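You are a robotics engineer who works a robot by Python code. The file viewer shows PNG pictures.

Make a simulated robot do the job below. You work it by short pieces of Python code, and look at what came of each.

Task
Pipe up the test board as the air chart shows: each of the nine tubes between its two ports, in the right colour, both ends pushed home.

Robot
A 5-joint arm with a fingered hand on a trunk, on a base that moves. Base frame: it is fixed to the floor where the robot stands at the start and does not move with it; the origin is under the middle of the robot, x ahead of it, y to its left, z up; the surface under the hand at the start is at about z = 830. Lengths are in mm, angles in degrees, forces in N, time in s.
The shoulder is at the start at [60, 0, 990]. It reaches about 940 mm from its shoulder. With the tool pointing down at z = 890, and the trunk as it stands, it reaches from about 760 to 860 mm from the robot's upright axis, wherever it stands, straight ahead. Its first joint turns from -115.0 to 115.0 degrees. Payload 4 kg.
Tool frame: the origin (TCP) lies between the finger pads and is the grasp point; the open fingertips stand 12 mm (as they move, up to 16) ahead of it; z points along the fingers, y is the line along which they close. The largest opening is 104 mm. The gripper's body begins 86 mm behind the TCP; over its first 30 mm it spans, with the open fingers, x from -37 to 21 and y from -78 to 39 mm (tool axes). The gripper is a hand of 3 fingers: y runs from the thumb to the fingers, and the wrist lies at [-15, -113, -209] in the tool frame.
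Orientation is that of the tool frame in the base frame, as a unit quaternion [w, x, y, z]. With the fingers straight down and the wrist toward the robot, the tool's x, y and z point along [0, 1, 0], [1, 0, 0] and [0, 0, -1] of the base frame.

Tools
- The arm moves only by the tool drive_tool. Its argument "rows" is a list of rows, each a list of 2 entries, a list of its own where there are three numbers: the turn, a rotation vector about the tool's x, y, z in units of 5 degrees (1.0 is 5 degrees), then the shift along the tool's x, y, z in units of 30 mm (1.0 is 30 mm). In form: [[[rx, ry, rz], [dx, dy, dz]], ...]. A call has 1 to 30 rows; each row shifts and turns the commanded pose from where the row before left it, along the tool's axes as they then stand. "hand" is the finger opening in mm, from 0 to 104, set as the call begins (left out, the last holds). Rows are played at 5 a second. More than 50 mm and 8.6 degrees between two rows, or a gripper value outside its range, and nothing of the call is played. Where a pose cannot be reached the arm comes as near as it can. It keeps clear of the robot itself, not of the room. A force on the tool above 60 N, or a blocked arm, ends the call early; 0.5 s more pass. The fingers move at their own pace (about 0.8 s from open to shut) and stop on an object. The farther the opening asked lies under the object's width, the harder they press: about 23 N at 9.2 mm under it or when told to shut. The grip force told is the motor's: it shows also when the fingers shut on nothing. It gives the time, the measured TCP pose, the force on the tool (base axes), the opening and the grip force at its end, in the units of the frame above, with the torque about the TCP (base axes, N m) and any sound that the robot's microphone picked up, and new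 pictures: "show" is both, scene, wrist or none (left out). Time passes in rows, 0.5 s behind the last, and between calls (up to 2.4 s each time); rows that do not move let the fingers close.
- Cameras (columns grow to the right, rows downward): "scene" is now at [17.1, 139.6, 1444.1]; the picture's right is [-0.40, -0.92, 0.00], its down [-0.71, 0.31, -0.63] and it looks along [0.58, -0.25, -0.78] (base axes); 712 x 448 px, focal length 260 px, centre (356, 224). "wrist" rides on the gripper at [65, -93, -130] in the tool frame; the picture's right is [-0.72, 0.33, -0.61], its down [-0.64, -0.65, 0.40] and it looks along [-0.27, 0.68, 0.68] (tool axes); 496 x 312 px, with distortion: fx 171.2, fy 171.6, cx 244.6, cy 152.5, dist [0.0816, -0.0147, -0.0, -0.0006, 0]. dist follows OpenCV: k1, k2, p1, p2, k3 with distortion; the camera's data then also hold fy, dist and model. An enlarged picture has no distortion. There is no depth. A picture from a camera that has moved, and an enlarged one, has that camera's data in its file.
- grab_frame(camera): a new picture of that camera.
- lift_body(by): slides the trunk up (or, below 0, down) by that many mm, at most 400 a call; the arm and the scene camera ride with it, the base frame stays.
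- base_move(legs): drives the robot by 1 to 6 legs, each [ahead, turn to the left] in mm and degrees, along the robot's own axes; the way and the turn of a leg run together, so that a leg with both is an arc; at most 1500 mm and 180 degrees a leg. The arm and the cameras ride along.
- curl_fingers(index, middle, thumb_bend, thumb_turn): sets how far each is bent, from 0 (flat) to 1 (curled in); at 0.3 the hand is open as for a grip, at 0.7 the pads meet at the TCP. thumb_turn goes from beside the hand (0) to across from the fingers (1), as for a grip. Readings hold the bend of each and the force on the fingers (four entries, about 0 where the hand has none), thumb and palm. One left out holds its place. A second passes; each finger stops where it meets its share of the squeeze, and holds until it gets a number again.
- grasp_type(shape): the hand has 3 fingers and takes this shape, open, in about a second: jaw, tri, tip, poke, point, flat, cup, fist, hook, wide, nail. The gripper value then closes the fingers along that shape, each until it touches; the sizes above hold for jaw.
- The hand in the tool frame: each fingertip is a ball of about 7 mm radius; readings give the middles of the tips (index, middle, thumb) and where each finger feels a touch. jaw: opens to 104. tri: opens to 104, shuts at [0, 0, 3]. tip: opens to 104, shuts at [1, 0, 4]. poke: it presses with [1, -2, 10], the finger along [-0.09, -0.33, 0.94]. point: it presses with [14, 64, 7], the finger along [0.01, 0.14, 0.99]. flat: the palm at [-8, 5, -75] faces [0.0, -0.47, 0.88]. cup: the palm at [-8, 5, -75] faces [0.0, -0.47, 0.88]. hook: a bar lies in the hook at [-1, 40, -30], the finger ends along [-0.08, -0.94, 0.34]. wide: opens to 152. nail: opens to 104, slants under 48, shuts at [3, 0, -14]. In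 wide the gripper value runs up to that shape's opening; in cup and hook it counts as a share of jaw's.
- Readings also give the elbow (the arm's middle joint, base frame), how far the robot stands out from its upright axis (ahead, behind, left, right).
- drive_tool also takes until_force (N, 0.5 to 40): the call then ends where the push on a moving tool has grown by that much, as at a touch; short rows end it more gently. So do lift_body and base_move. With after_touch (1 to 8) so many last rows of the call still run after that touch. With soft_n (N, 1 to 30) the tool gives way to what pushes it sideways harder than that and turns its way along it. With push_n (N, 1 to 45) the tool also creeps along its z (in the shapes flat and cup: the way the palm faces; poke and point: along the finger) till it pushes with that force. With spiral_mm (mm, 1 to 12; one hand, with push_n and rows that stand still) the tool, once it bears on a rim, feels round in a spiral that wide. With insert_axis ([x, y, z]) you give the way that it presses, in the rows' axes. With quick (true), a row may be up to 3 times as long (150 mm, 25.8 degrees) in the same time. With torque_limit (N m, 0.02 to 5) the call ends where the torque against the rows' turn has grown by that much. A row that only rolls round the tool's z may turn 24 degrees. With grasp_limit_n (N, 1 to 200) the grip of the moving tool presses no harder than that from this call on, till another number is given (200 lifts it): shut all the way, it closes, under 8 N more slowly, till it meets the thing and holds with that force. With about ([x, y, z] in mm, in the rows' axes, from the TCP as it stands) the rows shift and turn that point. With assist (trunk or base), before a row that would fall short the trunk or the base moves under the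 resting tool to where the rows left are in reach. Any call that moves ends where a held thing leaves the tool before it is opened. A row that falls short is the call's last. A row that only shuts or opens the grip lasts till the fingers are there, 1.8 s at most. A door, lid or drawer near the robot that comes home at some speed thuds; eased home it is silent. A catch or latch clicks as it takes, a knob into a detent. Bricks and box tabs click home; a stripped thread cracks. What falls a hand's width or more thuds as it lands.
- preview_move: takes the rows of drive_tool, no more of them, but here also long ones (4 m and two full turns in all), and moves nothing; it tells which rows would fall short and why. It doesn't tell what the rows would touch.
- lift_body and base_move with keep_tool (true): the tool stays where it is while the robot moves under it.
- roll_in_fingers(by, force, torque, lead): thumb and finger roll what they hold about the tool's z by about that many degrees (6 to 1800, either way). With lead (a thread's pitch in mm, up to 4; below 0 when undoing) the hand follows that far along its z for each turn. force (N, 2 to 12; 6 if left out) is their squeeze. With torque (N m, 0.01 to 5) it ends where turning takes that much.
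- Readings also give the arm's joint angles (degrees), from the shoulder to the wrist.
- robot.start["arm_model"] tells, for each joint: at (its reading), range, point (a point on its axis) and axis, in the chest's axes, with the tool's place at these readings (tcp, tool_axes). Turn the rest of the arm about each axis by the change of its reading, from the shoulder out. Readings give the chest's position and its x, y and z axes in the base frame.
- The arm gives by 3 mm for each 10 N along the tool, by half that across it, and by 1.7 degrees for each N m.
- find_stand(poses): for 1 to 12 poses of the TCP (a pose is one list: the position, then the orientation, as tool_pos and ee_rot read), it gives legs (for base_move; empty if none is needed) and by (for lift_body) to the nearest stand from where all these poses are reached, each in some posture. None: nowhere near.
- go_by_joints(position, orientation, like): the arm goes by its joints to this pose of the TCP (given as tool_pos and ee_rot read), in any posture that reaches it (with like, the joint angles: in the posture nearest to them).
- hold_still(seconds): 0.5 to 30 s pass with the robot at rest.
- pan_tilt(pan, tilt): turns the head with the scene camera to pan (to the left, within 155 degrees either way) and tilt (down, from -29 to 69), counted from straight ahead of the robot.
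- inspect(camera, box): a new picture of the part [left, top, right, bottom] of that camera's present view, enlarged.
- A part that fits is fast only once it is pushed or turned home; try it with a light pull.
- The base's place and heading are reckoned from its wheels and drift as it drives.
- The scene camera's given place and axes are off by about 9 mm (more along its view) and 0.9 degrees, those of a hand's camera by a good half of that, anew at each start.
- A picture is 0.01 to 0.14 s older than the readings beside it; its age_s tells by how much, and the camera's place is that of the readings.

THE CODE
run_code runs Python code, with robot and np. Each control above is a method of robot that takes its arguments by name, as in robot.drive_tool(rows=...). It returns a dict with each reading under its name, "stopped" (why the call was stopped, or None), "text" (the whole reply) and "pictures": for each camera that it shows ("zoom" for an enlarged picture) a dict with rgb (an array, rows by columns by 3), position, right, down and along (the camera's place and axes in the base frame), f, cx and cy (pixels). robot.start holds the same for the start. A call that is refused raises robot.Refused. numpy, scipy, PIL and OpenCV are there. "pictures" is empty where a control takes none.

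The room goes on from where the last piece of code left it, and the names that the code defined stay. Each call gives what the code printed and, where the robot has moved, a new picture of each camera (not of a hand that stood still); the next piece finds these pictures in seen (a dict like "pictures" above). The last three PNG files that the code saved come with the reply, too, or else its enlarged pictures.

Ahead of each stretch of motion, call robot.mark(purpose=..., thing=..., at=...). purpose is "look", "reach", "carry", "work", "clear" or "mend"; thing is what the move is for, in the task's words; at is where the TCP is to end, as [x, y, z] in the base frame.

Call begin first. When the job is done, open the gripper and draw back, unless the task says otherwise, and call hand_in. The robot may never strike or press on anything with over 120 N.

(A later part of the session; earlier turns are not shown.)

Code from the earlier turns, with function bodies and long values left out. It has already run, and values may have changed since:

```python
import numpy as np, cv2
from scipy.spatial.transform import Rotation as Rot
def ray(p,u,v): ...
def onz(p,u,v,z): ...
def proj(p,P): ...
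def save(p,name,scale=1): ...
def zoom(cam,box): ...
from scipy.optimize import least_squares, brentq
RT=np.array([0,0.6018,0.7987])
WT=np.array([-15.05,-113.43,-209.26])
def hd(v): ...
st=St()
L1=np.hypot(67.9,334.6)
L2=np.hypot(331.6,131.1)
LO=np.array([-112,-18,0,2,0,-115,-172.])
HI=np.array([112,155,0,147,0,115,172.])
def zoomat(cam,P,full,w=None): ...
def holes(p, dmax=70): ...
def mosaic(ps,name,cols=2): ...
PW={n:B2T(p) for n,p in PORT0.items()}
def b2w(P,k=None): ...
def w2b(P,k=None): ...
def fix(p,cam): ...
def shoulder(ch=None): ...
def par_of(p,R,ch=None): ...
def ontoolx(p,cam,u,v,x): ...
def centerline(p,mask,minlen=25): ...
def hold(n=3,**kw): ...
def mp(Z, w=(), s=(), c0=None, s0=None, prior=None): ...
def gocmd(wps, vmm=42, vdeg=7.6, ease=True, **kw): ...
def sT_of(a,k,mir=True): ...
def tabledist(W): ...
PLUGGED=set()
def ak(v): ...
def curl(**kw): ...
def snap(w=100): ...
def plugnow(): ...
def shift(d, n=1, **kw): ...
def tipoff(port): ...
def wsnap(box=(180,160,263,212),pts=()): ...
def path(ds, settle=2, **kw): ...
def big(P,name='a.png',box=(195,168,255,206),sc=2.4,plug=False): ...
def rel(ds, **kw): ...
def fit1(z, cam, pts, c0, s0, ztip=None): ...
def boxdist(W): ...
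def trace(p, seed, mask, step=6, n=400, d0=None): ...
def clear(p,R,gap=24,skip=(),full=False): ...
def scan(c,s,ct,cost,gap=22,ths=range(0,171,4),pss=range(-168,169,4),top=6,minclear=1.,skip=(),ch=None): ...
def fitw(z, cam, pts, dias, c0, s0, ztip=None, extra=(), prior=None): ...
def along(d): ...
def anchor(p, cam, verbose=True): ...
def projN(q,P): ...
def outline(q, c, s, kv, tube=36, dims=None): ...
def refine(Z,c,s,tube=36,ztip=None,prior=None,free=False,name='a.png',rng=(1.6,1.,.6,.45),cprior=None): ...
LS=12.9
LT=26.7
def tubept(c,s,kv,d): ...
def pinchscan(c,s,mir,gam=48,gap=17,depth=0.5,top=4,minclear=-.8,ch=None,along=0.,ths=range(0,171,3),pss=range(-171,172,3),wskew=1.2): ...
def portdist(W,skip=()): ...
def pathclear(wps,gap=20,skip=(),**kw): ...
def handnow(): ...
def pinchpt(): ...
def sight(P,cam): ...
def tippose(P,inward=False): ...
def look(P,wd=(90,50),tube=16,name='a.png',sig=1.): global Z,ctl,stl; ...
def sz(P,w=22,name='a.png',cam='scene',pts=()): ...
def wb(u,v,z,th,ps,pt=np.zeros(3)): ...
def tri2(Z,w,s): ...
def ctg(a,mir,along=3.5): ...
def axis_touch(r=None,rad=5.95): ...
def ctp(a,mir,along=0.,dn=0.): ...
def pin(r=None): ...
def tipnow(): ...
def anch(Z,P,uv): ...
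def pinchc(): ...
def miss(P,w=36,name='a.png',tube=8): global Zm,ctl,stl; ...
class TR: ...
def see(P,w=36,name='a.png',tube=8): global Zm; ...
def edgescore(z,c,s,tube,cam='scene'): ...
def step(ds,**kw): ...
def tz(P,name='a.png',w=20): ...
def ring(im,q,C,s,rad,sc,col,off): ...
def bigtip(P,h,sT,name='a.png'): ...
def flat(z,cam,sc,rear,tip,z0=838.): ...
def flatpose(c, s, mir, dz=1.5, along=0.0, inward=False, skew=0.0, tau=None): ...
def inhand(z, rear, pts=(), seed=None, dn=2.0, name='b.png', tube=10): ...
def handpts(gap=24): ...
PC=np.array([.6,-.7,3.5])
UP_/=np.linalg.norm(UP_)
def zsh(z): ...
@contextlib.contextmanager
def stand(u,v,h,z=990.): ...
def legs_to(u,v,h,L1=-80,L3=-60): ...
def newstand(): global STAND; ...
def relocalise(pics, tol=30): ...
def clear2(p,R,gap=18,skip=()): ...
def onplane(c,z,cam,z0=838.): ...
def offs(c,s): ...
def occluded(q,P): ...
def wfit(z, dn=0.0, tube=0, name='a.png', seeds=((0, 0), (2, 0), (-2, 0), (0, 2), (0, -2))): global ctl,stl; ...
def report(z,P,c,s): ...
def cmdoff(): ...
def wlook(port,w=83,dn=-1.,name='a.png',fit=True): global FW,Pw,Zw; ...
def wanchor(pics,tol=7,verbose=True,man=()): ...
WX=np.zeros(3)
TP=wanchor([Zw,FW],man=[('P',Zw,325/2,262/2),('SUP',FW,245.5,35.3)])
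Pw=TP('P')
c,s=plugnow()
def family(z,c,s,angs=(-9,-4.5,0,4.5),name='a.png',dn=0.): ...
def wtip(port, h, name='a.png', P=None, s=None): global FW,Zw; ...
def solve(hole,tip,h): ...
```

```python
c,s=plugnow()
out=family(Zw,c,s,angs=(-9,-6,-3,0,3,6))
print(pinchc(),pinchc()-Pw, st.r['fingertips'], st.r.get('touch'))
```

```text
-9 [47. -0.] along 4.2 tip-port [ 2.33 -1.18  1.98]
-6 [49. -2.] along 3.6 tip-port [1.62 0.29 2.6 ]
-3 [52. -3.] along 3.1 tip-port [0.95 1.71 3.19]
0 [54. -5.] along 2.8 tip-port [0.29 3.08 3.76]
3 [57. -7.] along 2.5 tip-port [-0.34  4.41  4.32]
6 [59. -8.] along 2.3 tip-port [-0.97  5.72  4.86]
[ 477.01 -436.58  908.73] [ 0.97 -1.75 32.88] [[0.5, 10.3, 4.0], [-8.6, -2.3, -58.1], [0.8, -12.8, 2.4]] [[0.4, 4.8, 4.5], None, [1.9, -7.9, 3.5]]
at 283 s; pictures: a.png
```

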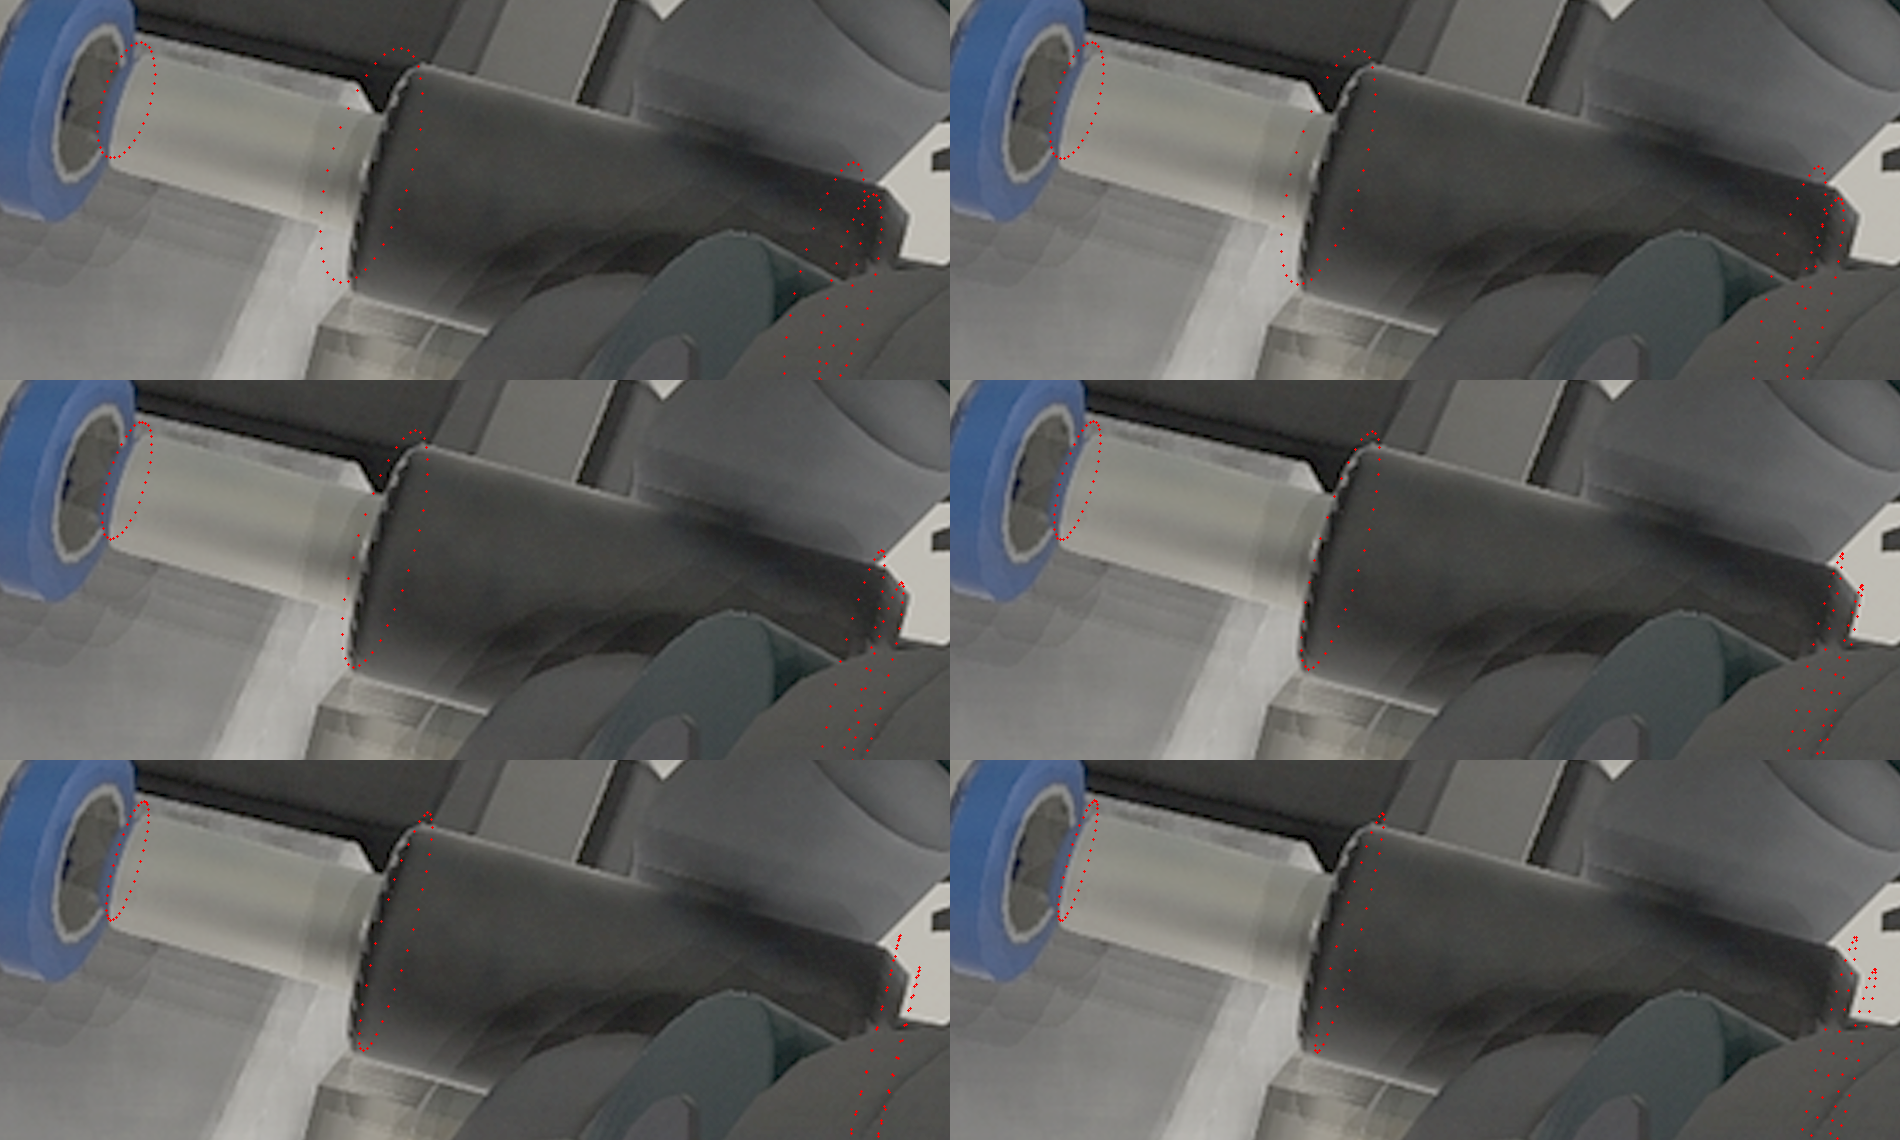

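```python
robot.mark(purpose='carry',thing='black tube, plug into port P',at=(st.p+[0.6,-1.0,-5]).round(1).tolist())
r=rel([[.6,-1.0,-.5],[0,0,-1.5],[0,0,-1.5],[0,0,-1.5]])
pin()
wtip('P',0)
```

```text
t 285 None pos [ 478.3 -436.7  906.7] F [-1.0, -0.3, 0.5] None fing [4.8, 0.0, 0.1, 0.0, 5.1, 0.1] []
t 284.6 F 4.8 5.1 tips [1.7 8.7 4.5] [  0.8 -12.8   2.4] dist 21.6 axis pt [ 1.76 -1.21  4.26] bias [ 0.32 -0.22  0.53]
px per mm: x [ 15.23 -34.79] y [ -7.79 -19.96] z [37.62  8.89]
at 285 s; pictures: scene, wrist, a.png
```

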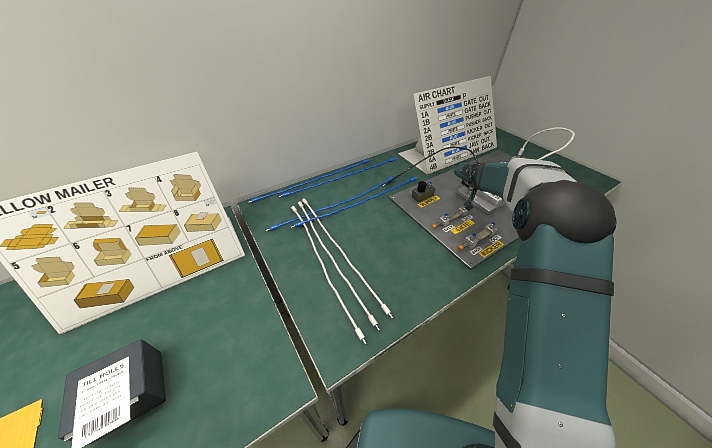

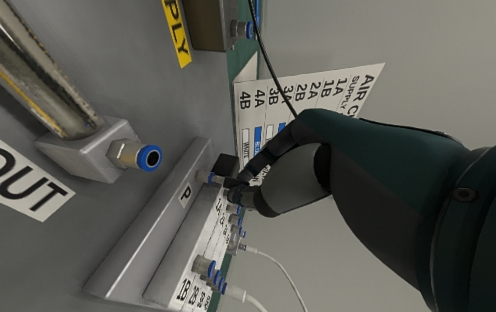

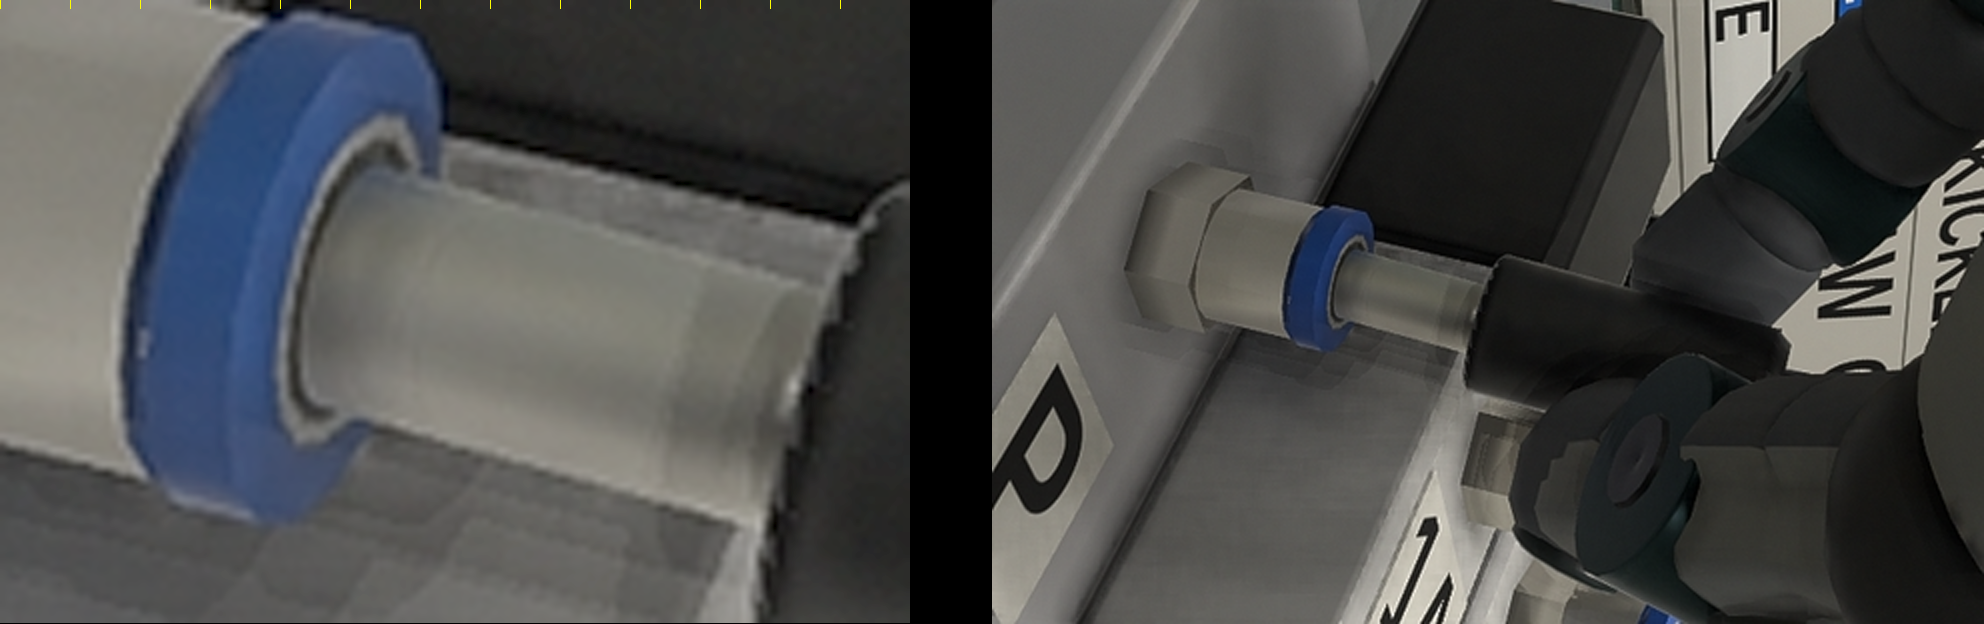

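```python
print(pinchc()-Pw)
robot.mark(purpose='work',thing='black tube, push plug home in P',at=(st.p+[-.5,2.3,-20]).round(1).tolist())
r=rel([[-.3,1.2,-1.5],[-.2,1.1,-1.5]]+[[0,0,-2]]*4,grasp_limit_n=22,hand=0)
pin();wtip('P',0)
```

```text
[ 0.13 -3.34 27.52]
t 286 None pos [ 478.3 -433.7  900.2] F [-0.1, 0.7, 6.3] None fing [20.4, 0.1, 0.0, 0.0, 21.3, 0.1] []
t 286.2 F 20.4 21.3 tips [1.7 8.7 4.5] [  1.  -11.    2.2] dist 19.8 axis pt [ 0.28 -0.11  2.37] bias [-1.24  0.49 -1.27]
px per mm: x [ 14.3  -34.74] y [ -6.63 -19.54] z [37.65  8.82]
at 286 s; pictures: scene, wrist, a.png
```

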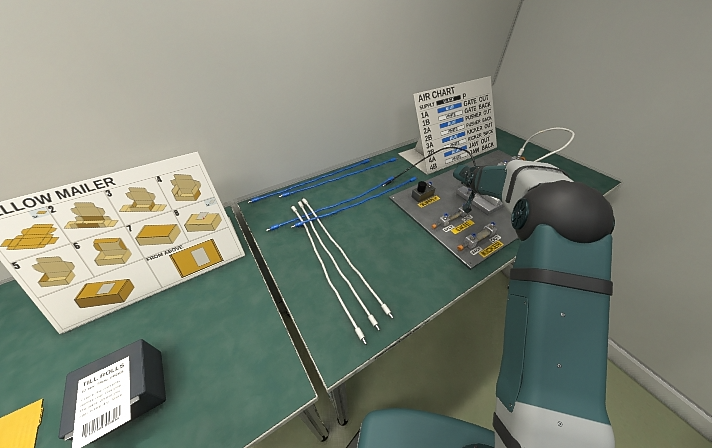

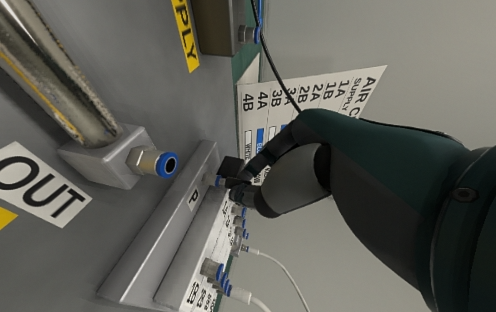

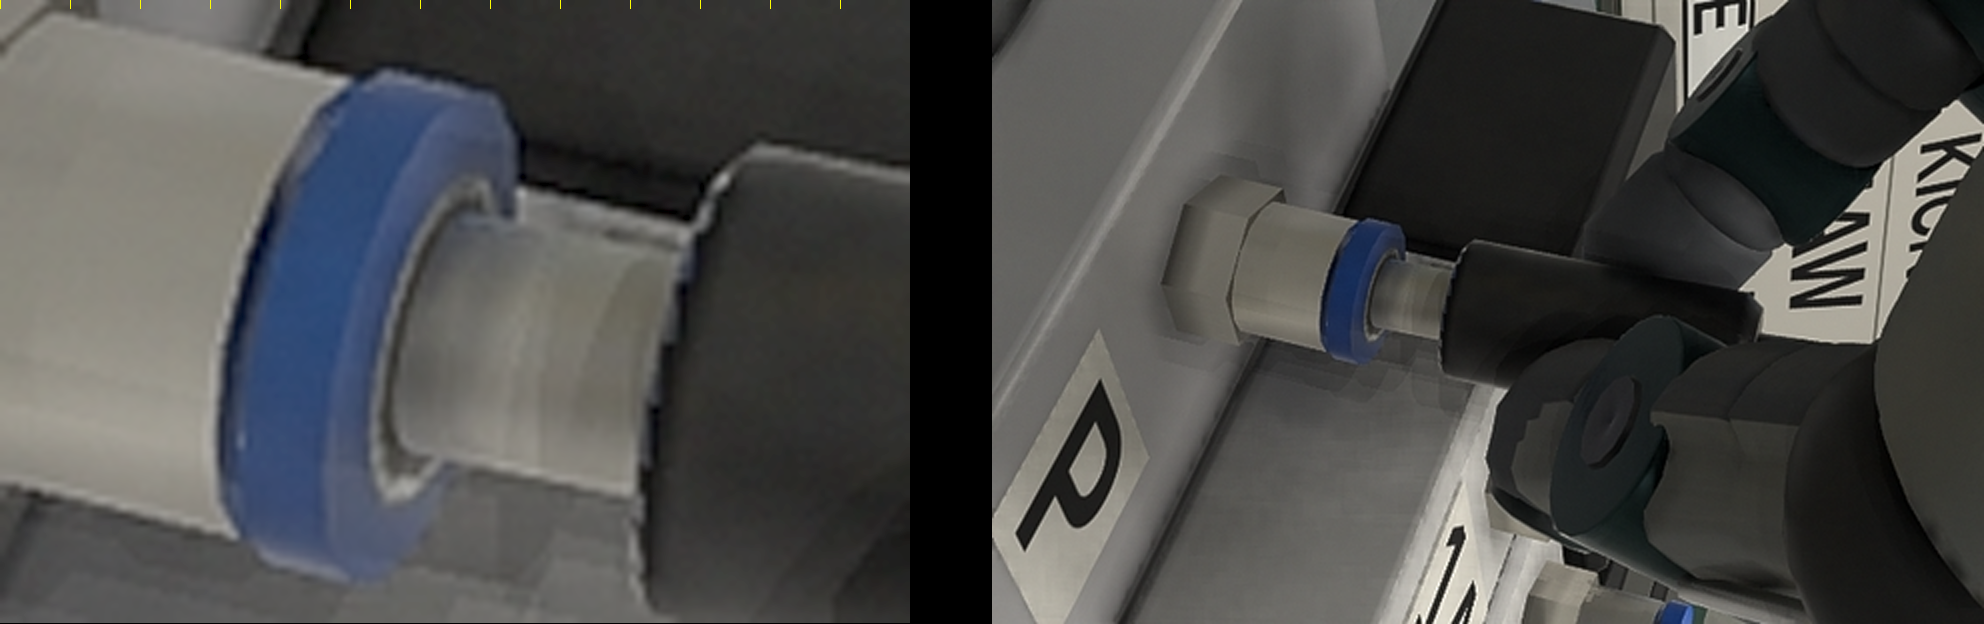

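```python
r=rel([[-.4,-.2,-2],[-.4,-.2,-2]]+[[0,0,-2]]*3)
print(r['text'][-900:])
pin();wtip('P',0)
```

```text
t 288 None pos [ 477.9 -433.4  896. ] F [0.5, 1.9, 17.2] None fing [22.3, 0.0, 0.0, 0.0, 23.0, 0.1] []
clock: 288.0
tool_pos: [477.9, -433.4, 896.0]
ee_rot: [0.295, 0.698, 0.581, -0.298]
wrist_force: [0.5, 1.9, 17.2]
ft_torque: [-0.06, -0.05, 0.01]
finger_gap: 4.8
grip_force: 22.4
shape: tip
bend: [0.67, 1.0, 0.67, 1.0]
finger forces: [22.3, 0.0, 0.0, 0.0, 23.0, 0.1]
fingertips: [[1.7, 8.7, 4.5], [-8.6, -2.3, -58.1], [-0.5, -10.7, 2.3]]
touch: [[0.9, 6.5, 4.1], -, [-0.8, -6.1, 3.5]]
joint angles: [-0.2, 45.8, 0.0, 77.8, 0.0, -4.9, -59.7]
elbow: [186.4, -17.4, 1200.1]
joints allow a turn about the tool's z of: [0.0, 0.0]
trunk travel left (down, up): [-503.0, 487.0]
robot x, y, heading: [-15.7, 243.1, -52.7]
stands out: [855.0, 286.0, 326.0, 326.0]
chest position: [-16.2, 244.0, 990.0]
chest axes: [[0.608, -0.7939, 0.0018], [0.7939, 0.608, -0.0003], [-0.0009, 0.0016, 1.0]]
head pan, tilt: [13.9, 45.0]
t 288.0 F 22.3 23.0 tips [1.7 8.7 4.5] [ -0.5 -10.7   2.3] dist 19.6 axis pt [-1.05  0.31  4.03] bias [-2.2   0.22  0.46]
px per mm: x [ 13.61 -34.84] y [ -5.78 -19.4 ] z [37.91  8.72]
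at 288 s; pictures: scene, wrist, a.png
```

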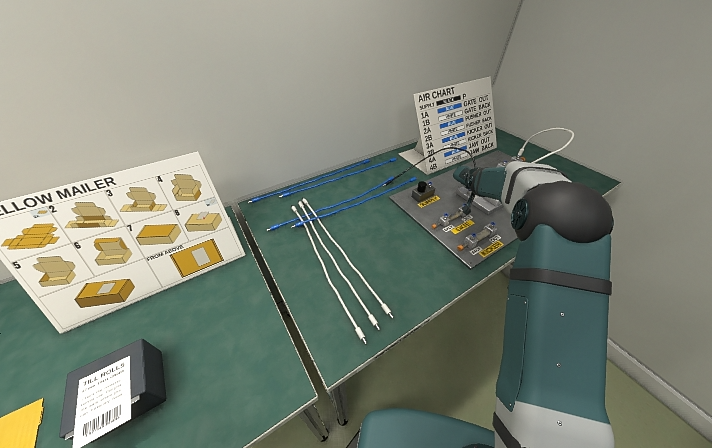

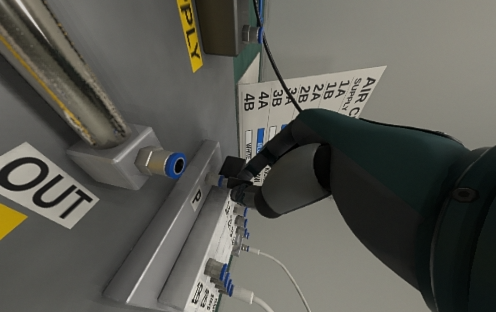

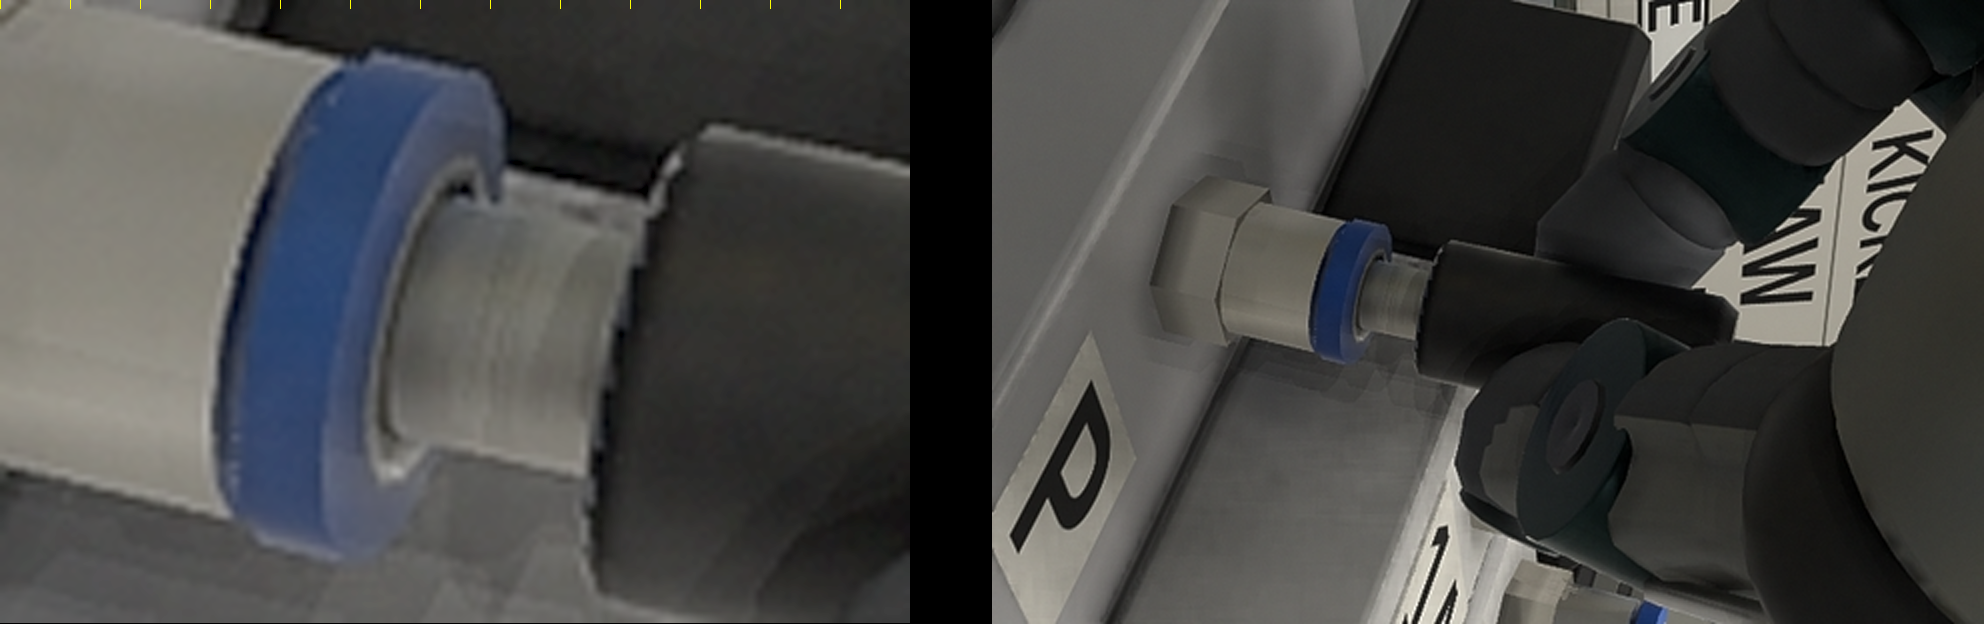

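```python
r=rel([[0,0,-1.7]]*3)
pin();wtip('P',0)
```

```text
t 289 None pos [ 477.5 -433.   890.8] F [-0.4, 2.5, 15.1] None fing [20.9, 0.1, 0.1, 0.0, 22.1, 0.0] ['heard: snap']
t 289.1 F 20.9 22.1 tips [1.7 8.7 4.5] [ -0.5 -10.7   2.3] dist 19.6 axis pt [-1.05  0.1   4.42] bias [-1.91 -0.1   1.04]
px per mm: x [ 12.85 -35.14] y [ -4.67 -18.98] z [38.18  8.88]
at 289 s; pictures: scene, wrist, a.png
```

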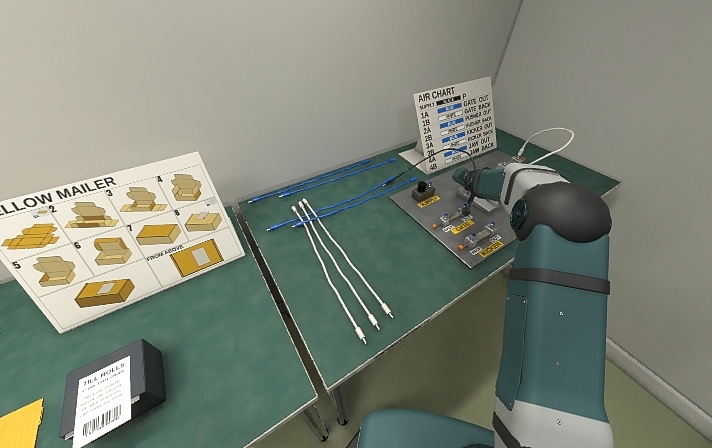

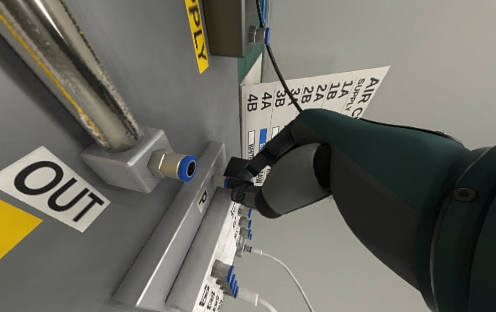

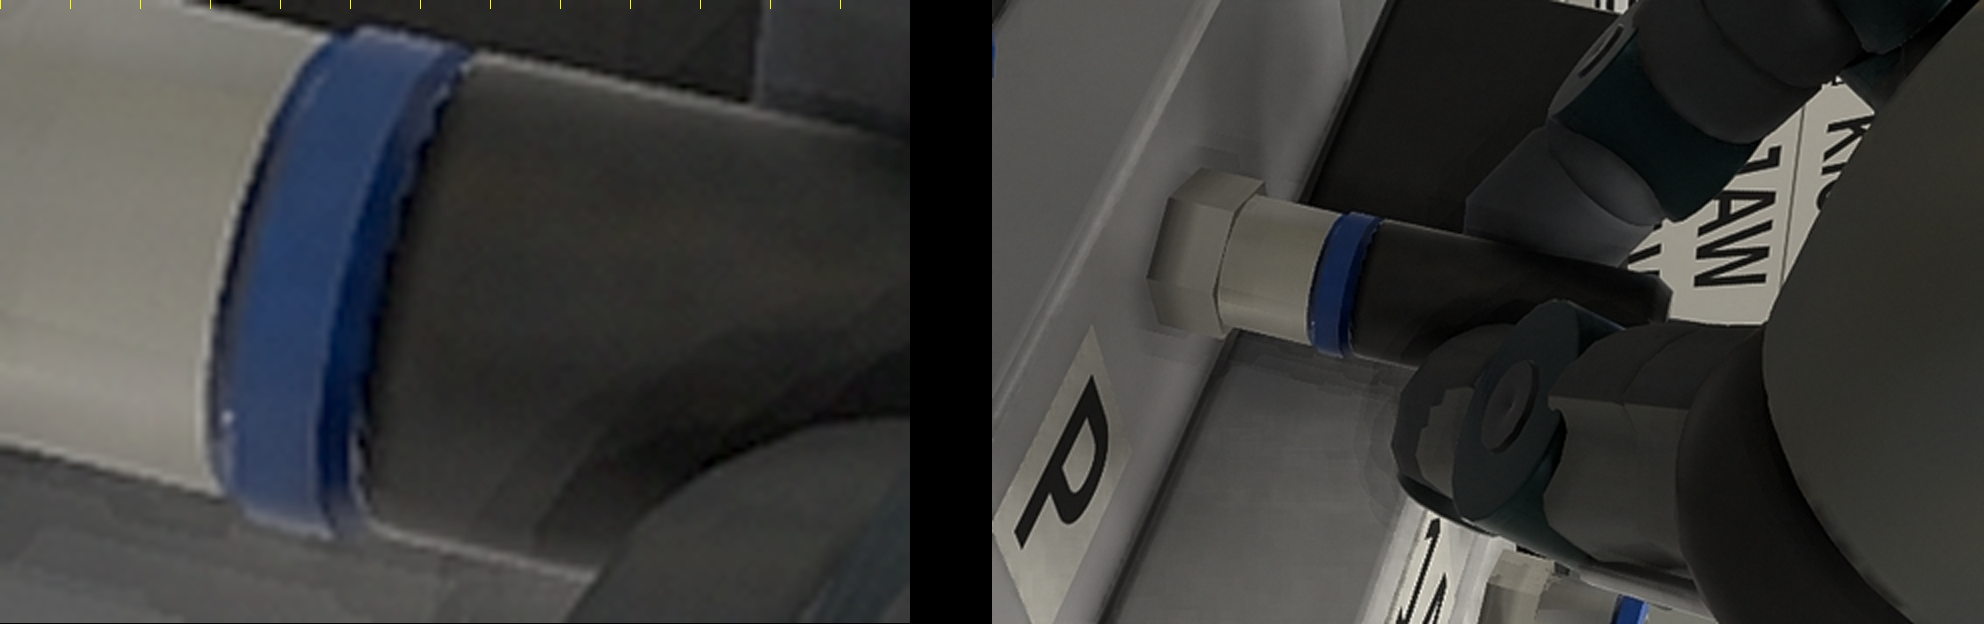

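```python
robot.mark(purpose='work',thing='black tube, light pull at P',at=(st.p+[0,0,8]).round(1).tolist())
r=rel([[0,0,4],[0,0,4],[0,0,3.5],[0,0,2.5]])
PLUGGED.add('P')
wtip('P',0)
```

```text
t 290 None pos [ 477.1 -433.2  893. ] F [1.4, 2.2, -2.5] None fing [21.1, 0.0, 0.1, 0.1, 20.8, 0.0] []
px per mm: x [ 13.55 -34.88] y [ -5.71 -19.33] z [37.87  8.86]
at 290 s; pictures: scene, wrist, a.png
```

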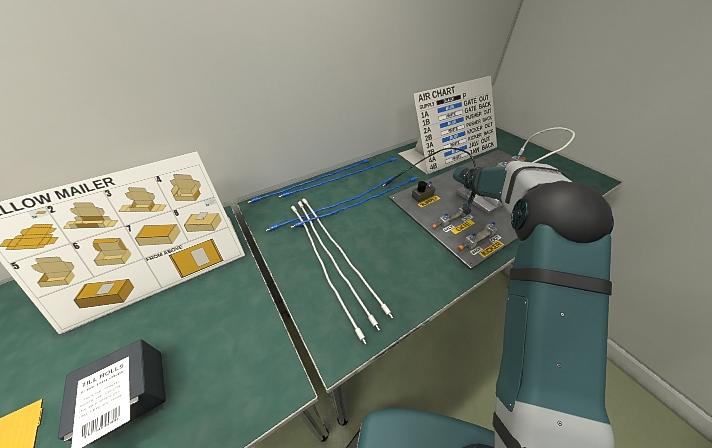

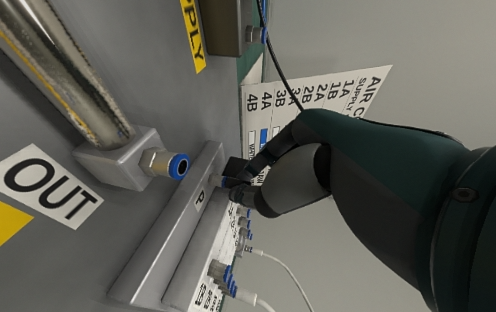

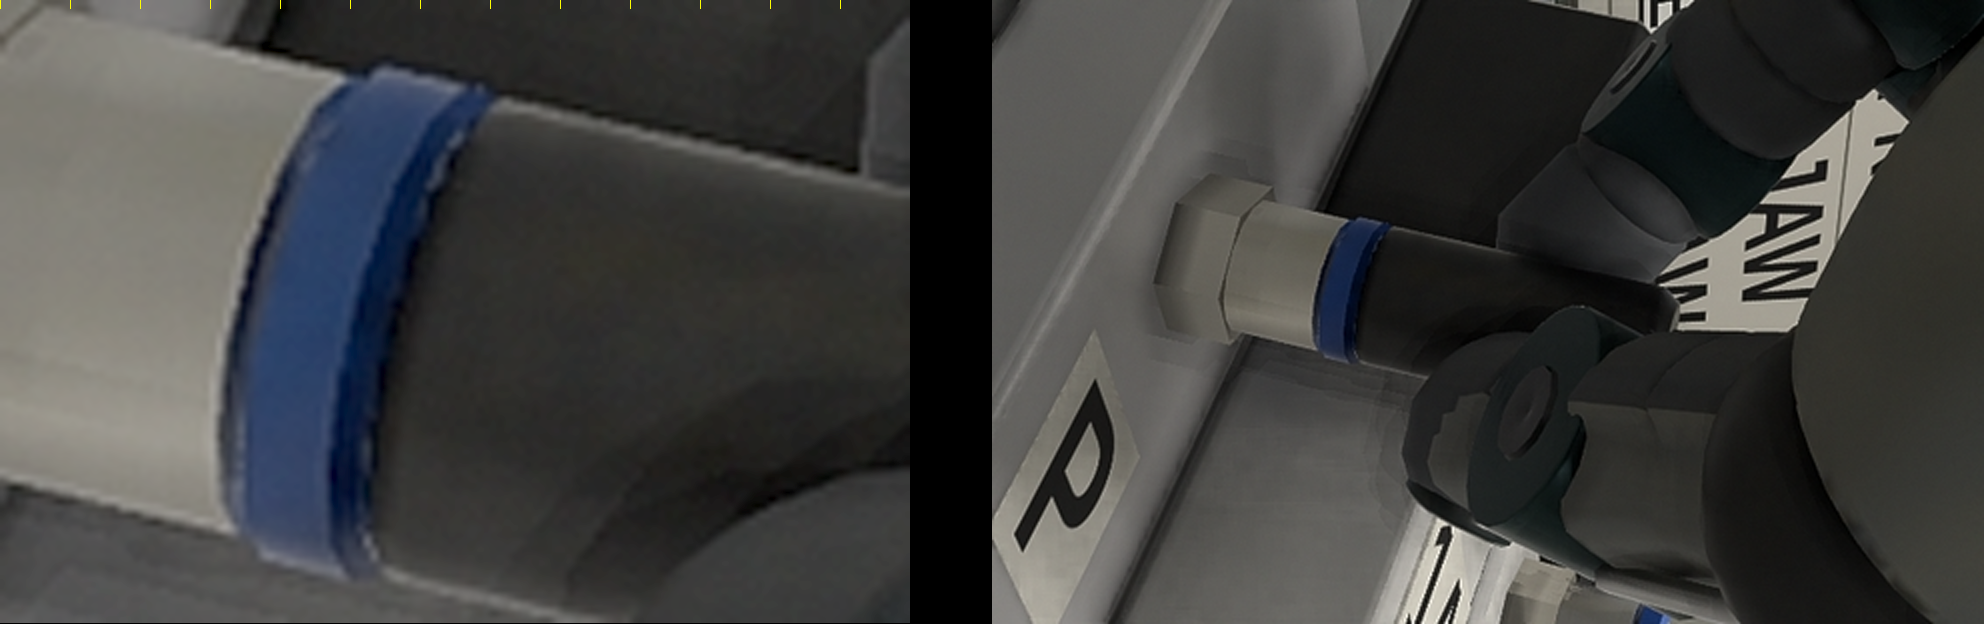

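```python
Z=robot.inspect(camera='scene',box=[350,135,470,210])['pictures']['zoom']
save(Z,'a.png',2)
```

```text
at 290 s; pictures: a.png
```

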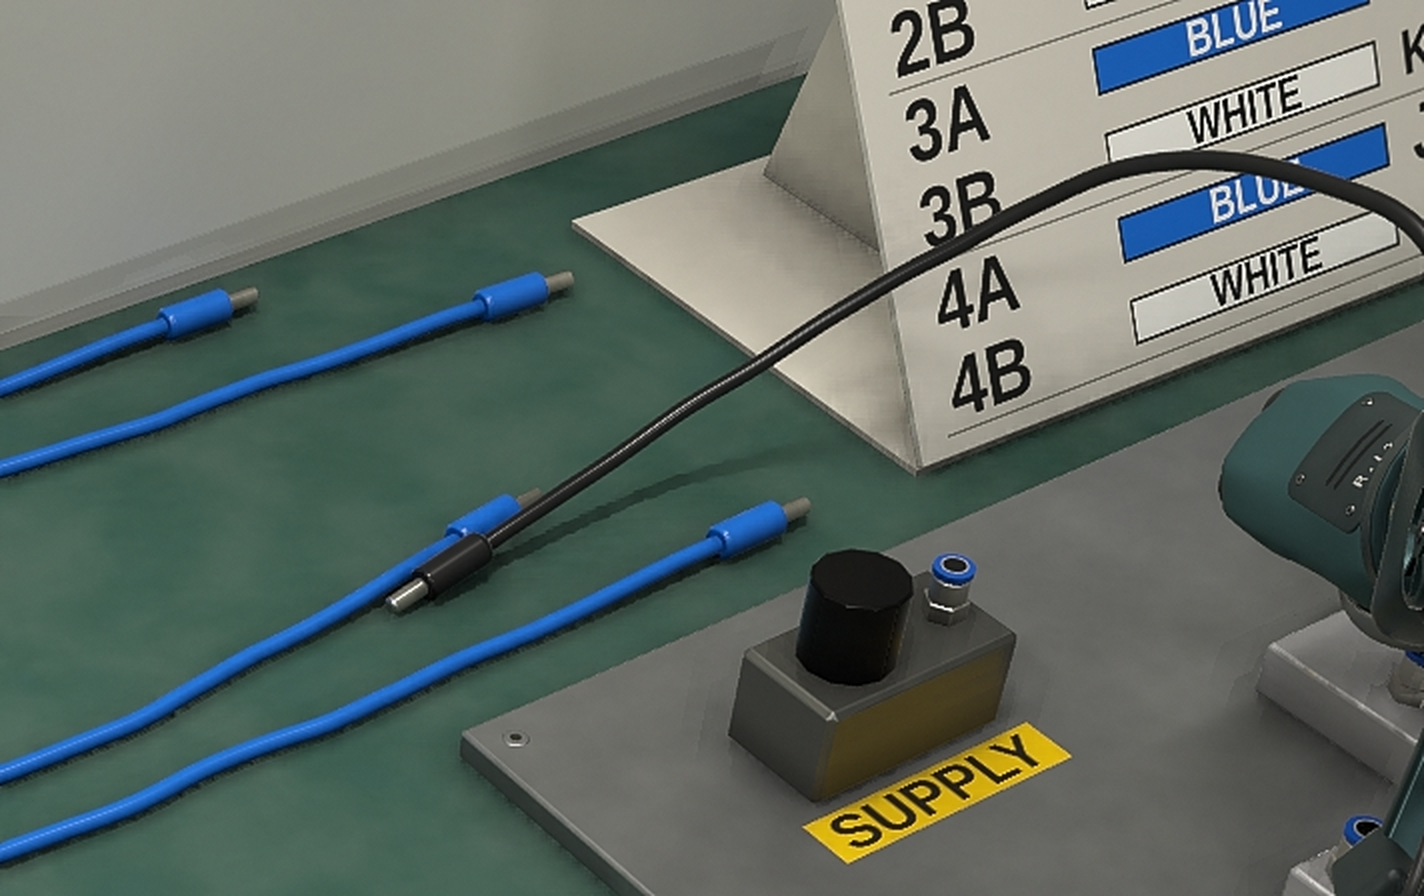

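```python
print(WT,RT,PC,UP_,LO,HI)
Zs=zoom('scene',[370,168,410,193]);save(Zs,'a.png',2)
```

```text
[ -15.05 -113.43 -209.26] [0.  0.6 0.8] [ 0.6 -0.7  3.5] [0.04 1.   0.05] [-112.  -18.    0.    2.    0. -115. -172.] [112. 155.   0. 147.   0. 115. 172.]
at 290 s; pictures: a.png
```

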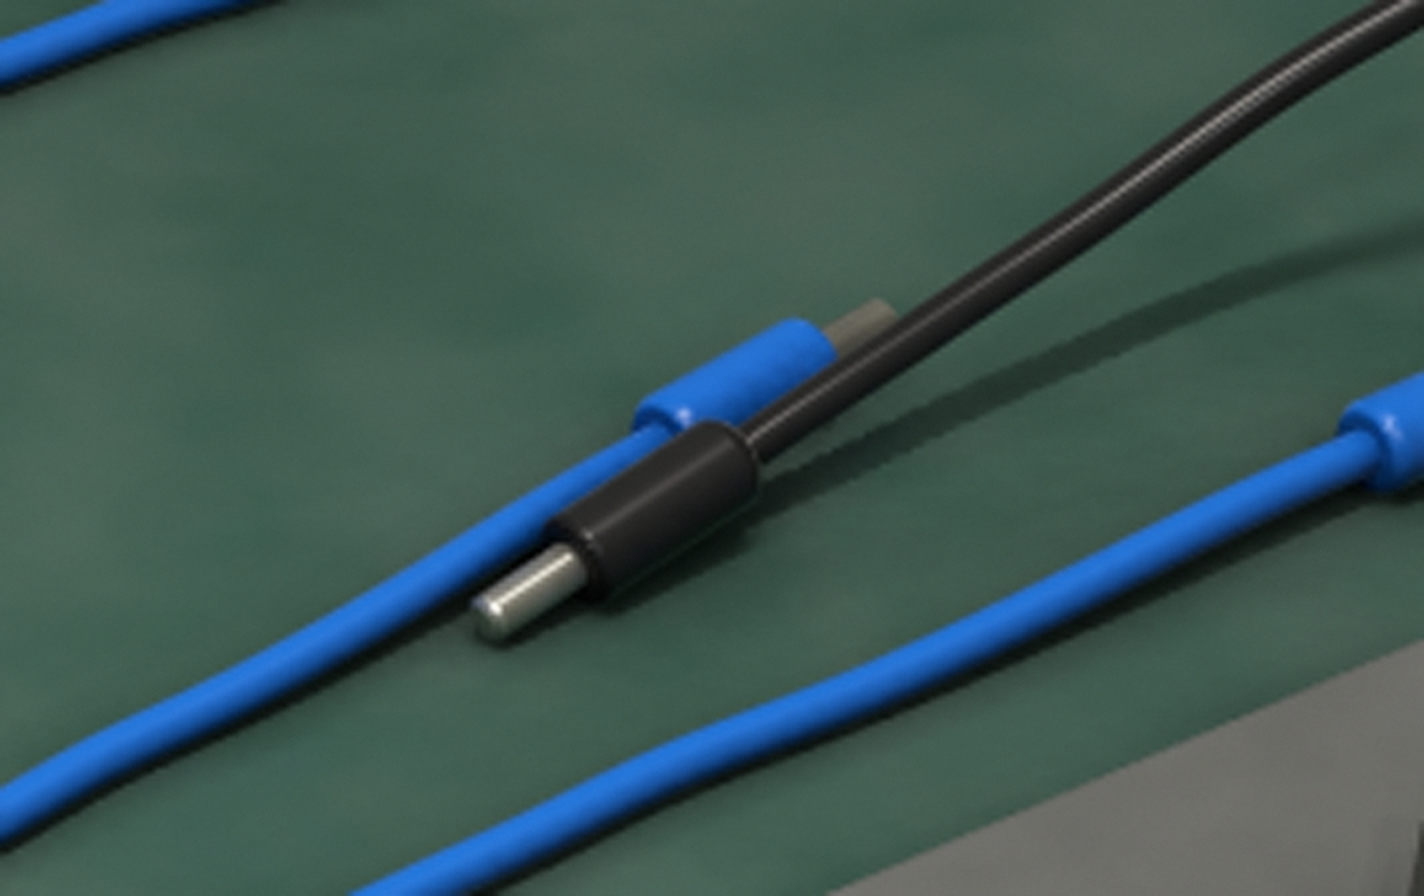

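```python
q=fix(Zs,'scene')
T=onz(q,492/2,618/2,835.)
o,d=ray(q,745/2,448/2)
for zr in (838,842,846,850,854):
    Rr=onz(q,745/2,448/2,zr);s=(T-Rr);print(zr,'len %.1f'%np.linalg.norm(s),'hd board %.0f'%hd(b2w(T)-b2w(Rr)),'pitch %.0f'%np.degrees(np.arcsin(s[2]/np.linalg.norm(s))),b2w(Rr))
print(b2w(T),q['position'],b2w(np.array(q['position'])))
Rr=onz(q,745/2,448/2,844);s=(T-Rr)/np.linalg.norm(T-Rr);c=T-LT*s
c,s,kv=refine({'scene':Zs},c,s,tube=30,ztip=832,name='a.png')
print(b2w(c),hd(s)-hd(c-shoulder()),np.linalg.norm((c-shoulder())[:2]))
cB,sB=c,s
```

```text
838 len 44.5 hd board 100 pitch -4 [ 751.03 -231.24  838.  ]
842 len 40.7 hd board 95 pitch -10 [ 746.82 -227.44  842.  ]
846 len 37.8 hd board 89 pitch -17 [ 742.6  -223.65  846.  ]
850 len 36.0 hd board 81 pitch -25 [ 738.38 -219.85  850.  ]
854 len 35.5 hd board 72 pitch -32 [ 734.16 -216.05  854.  ]
[ 743.25 -187.54  835.  ] [ 164.24  332.71 1431.48] [ 125.25  332.14 1431.48]
cost 9 n [63] c [ 720.38 -279.54  838.66] hd 94 pitch -3 sd [0.38 0.42 0.4 ] [0.5 0.5] 
[ 746.38 -214.05  838.66] 127.89561279252044 844.0594405614398
at 290 s; pictures: a.png
```

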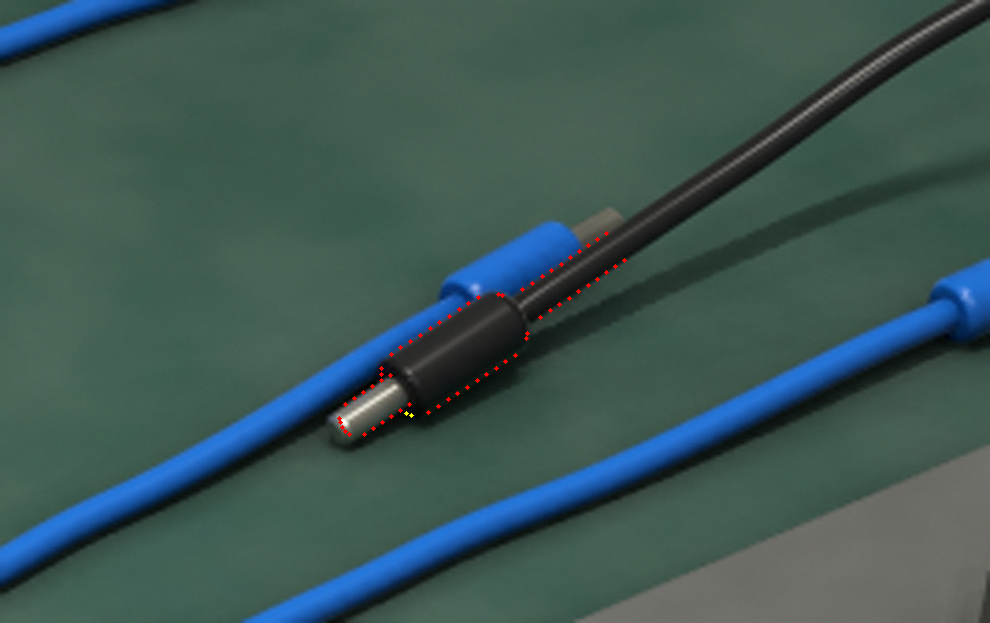

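```python
th,ps=par_of(st.p,st.R);print(th,ps,b2w(st.p),L1,L2)
e=st.p-st.R[:,2]*60+[0,0,10]
robot.mark(purpose='clear',thing='black tube, plug in P',at=e.round(1).tolist())
r=rel([[0,0,-2],[0,0,0]],hand=24,grasp_limit_n=10)
r=gocmd([np.r_[st.p-st.R[:,2]*25,th,ps],np.r_[e,th+2,ps+3]],vmm=22)
Zs=zoom('scene',[350,120,510,220]);save(Zs,'a.png',2)
```

```text
29.51323965649489 -59.71146103973469 [ 521.82 -393.96  893.  ] 341.41993204849655 356.5750552127841
t 291 None pos [ 476.4 -435.1  893. ] F [-0.1, -0.2, 0.4] None fing [0.0, 0.1, 0.0, 0.0, 0.1, 0.0] []
t 293 stop None pos [ 483.4 -387.3  941.5] err [ 1.64  0.95 -0.97] rot err 0.5 F [-0.4, 0.4, 0.3] gap 25.0 grip 0.1
at 293 s; pictures: scene, wrist, a.png
```

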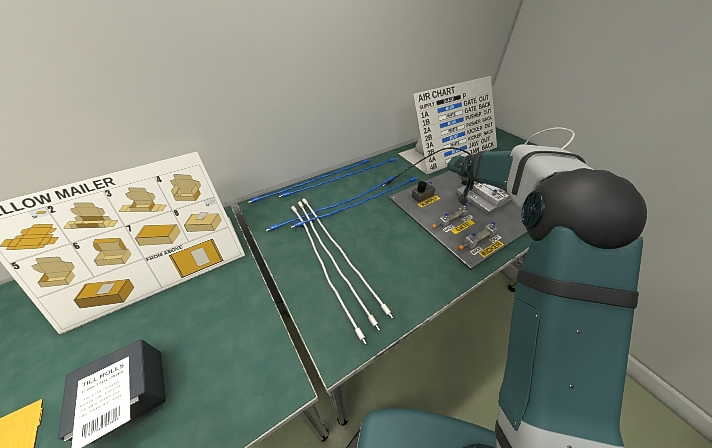

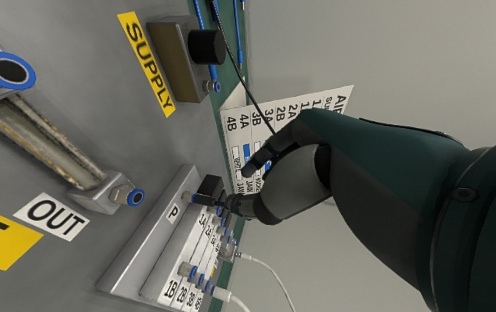

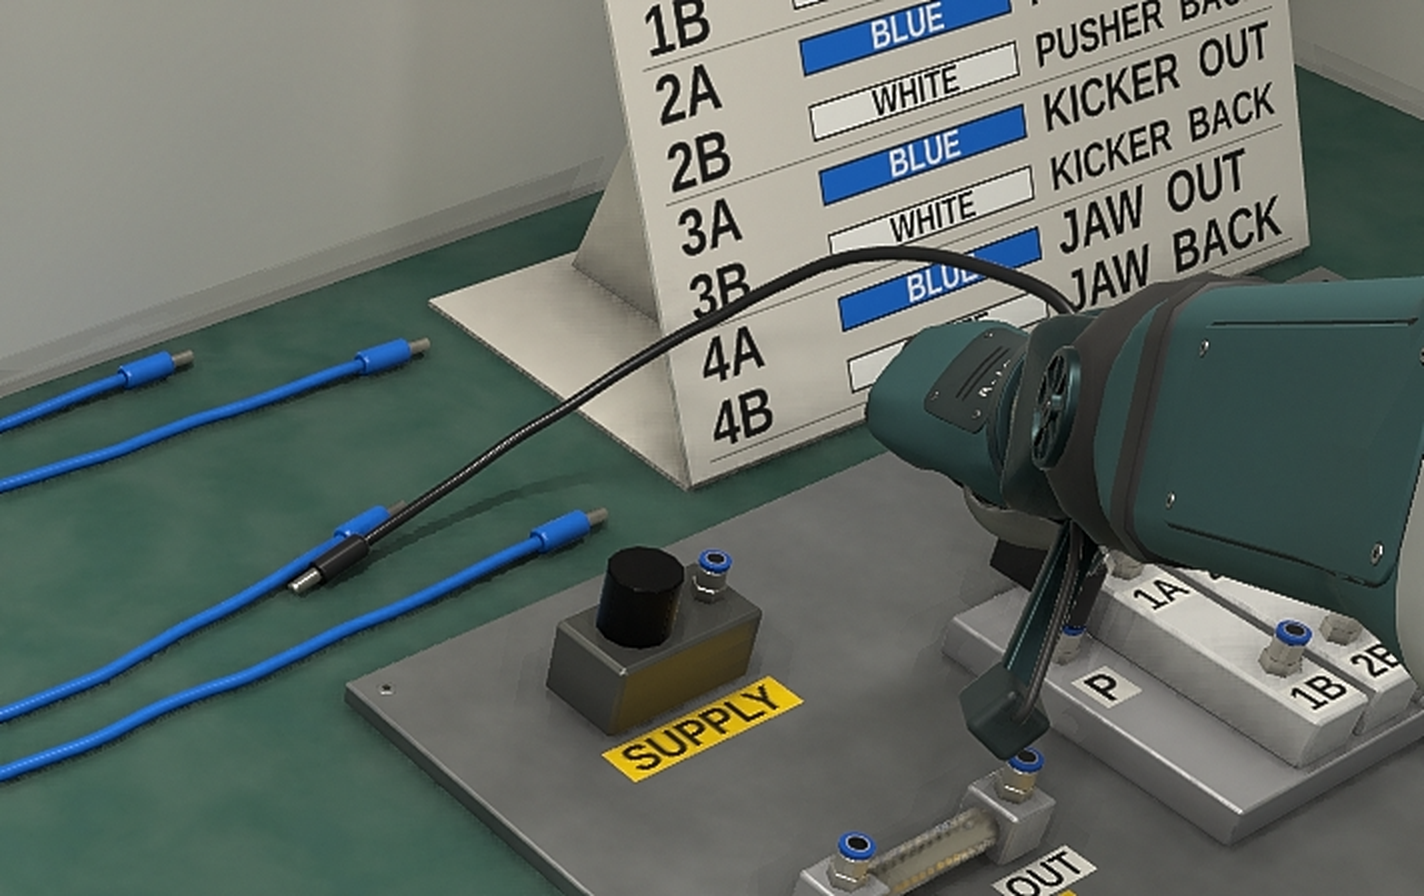

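```python
FW=robot.grab_frame(camera='wrist')['pictures']['wrist']
Zw=zoom('wrist',[130,0,370,151]);save(Zw,'b.png',3)
print(Zw['rgb'].shape)
print([proj(fix(Zw,'wrist'),x)*3 for x in (cB,cB-50*sB,w2b(PW['SUP']))])
```

```text
(312, 496, 3)
[array([490.11, -44.79]), array([551.36, 194.22]), array([543.57, 526.52])]
at 293 s; pictures: b.png
```

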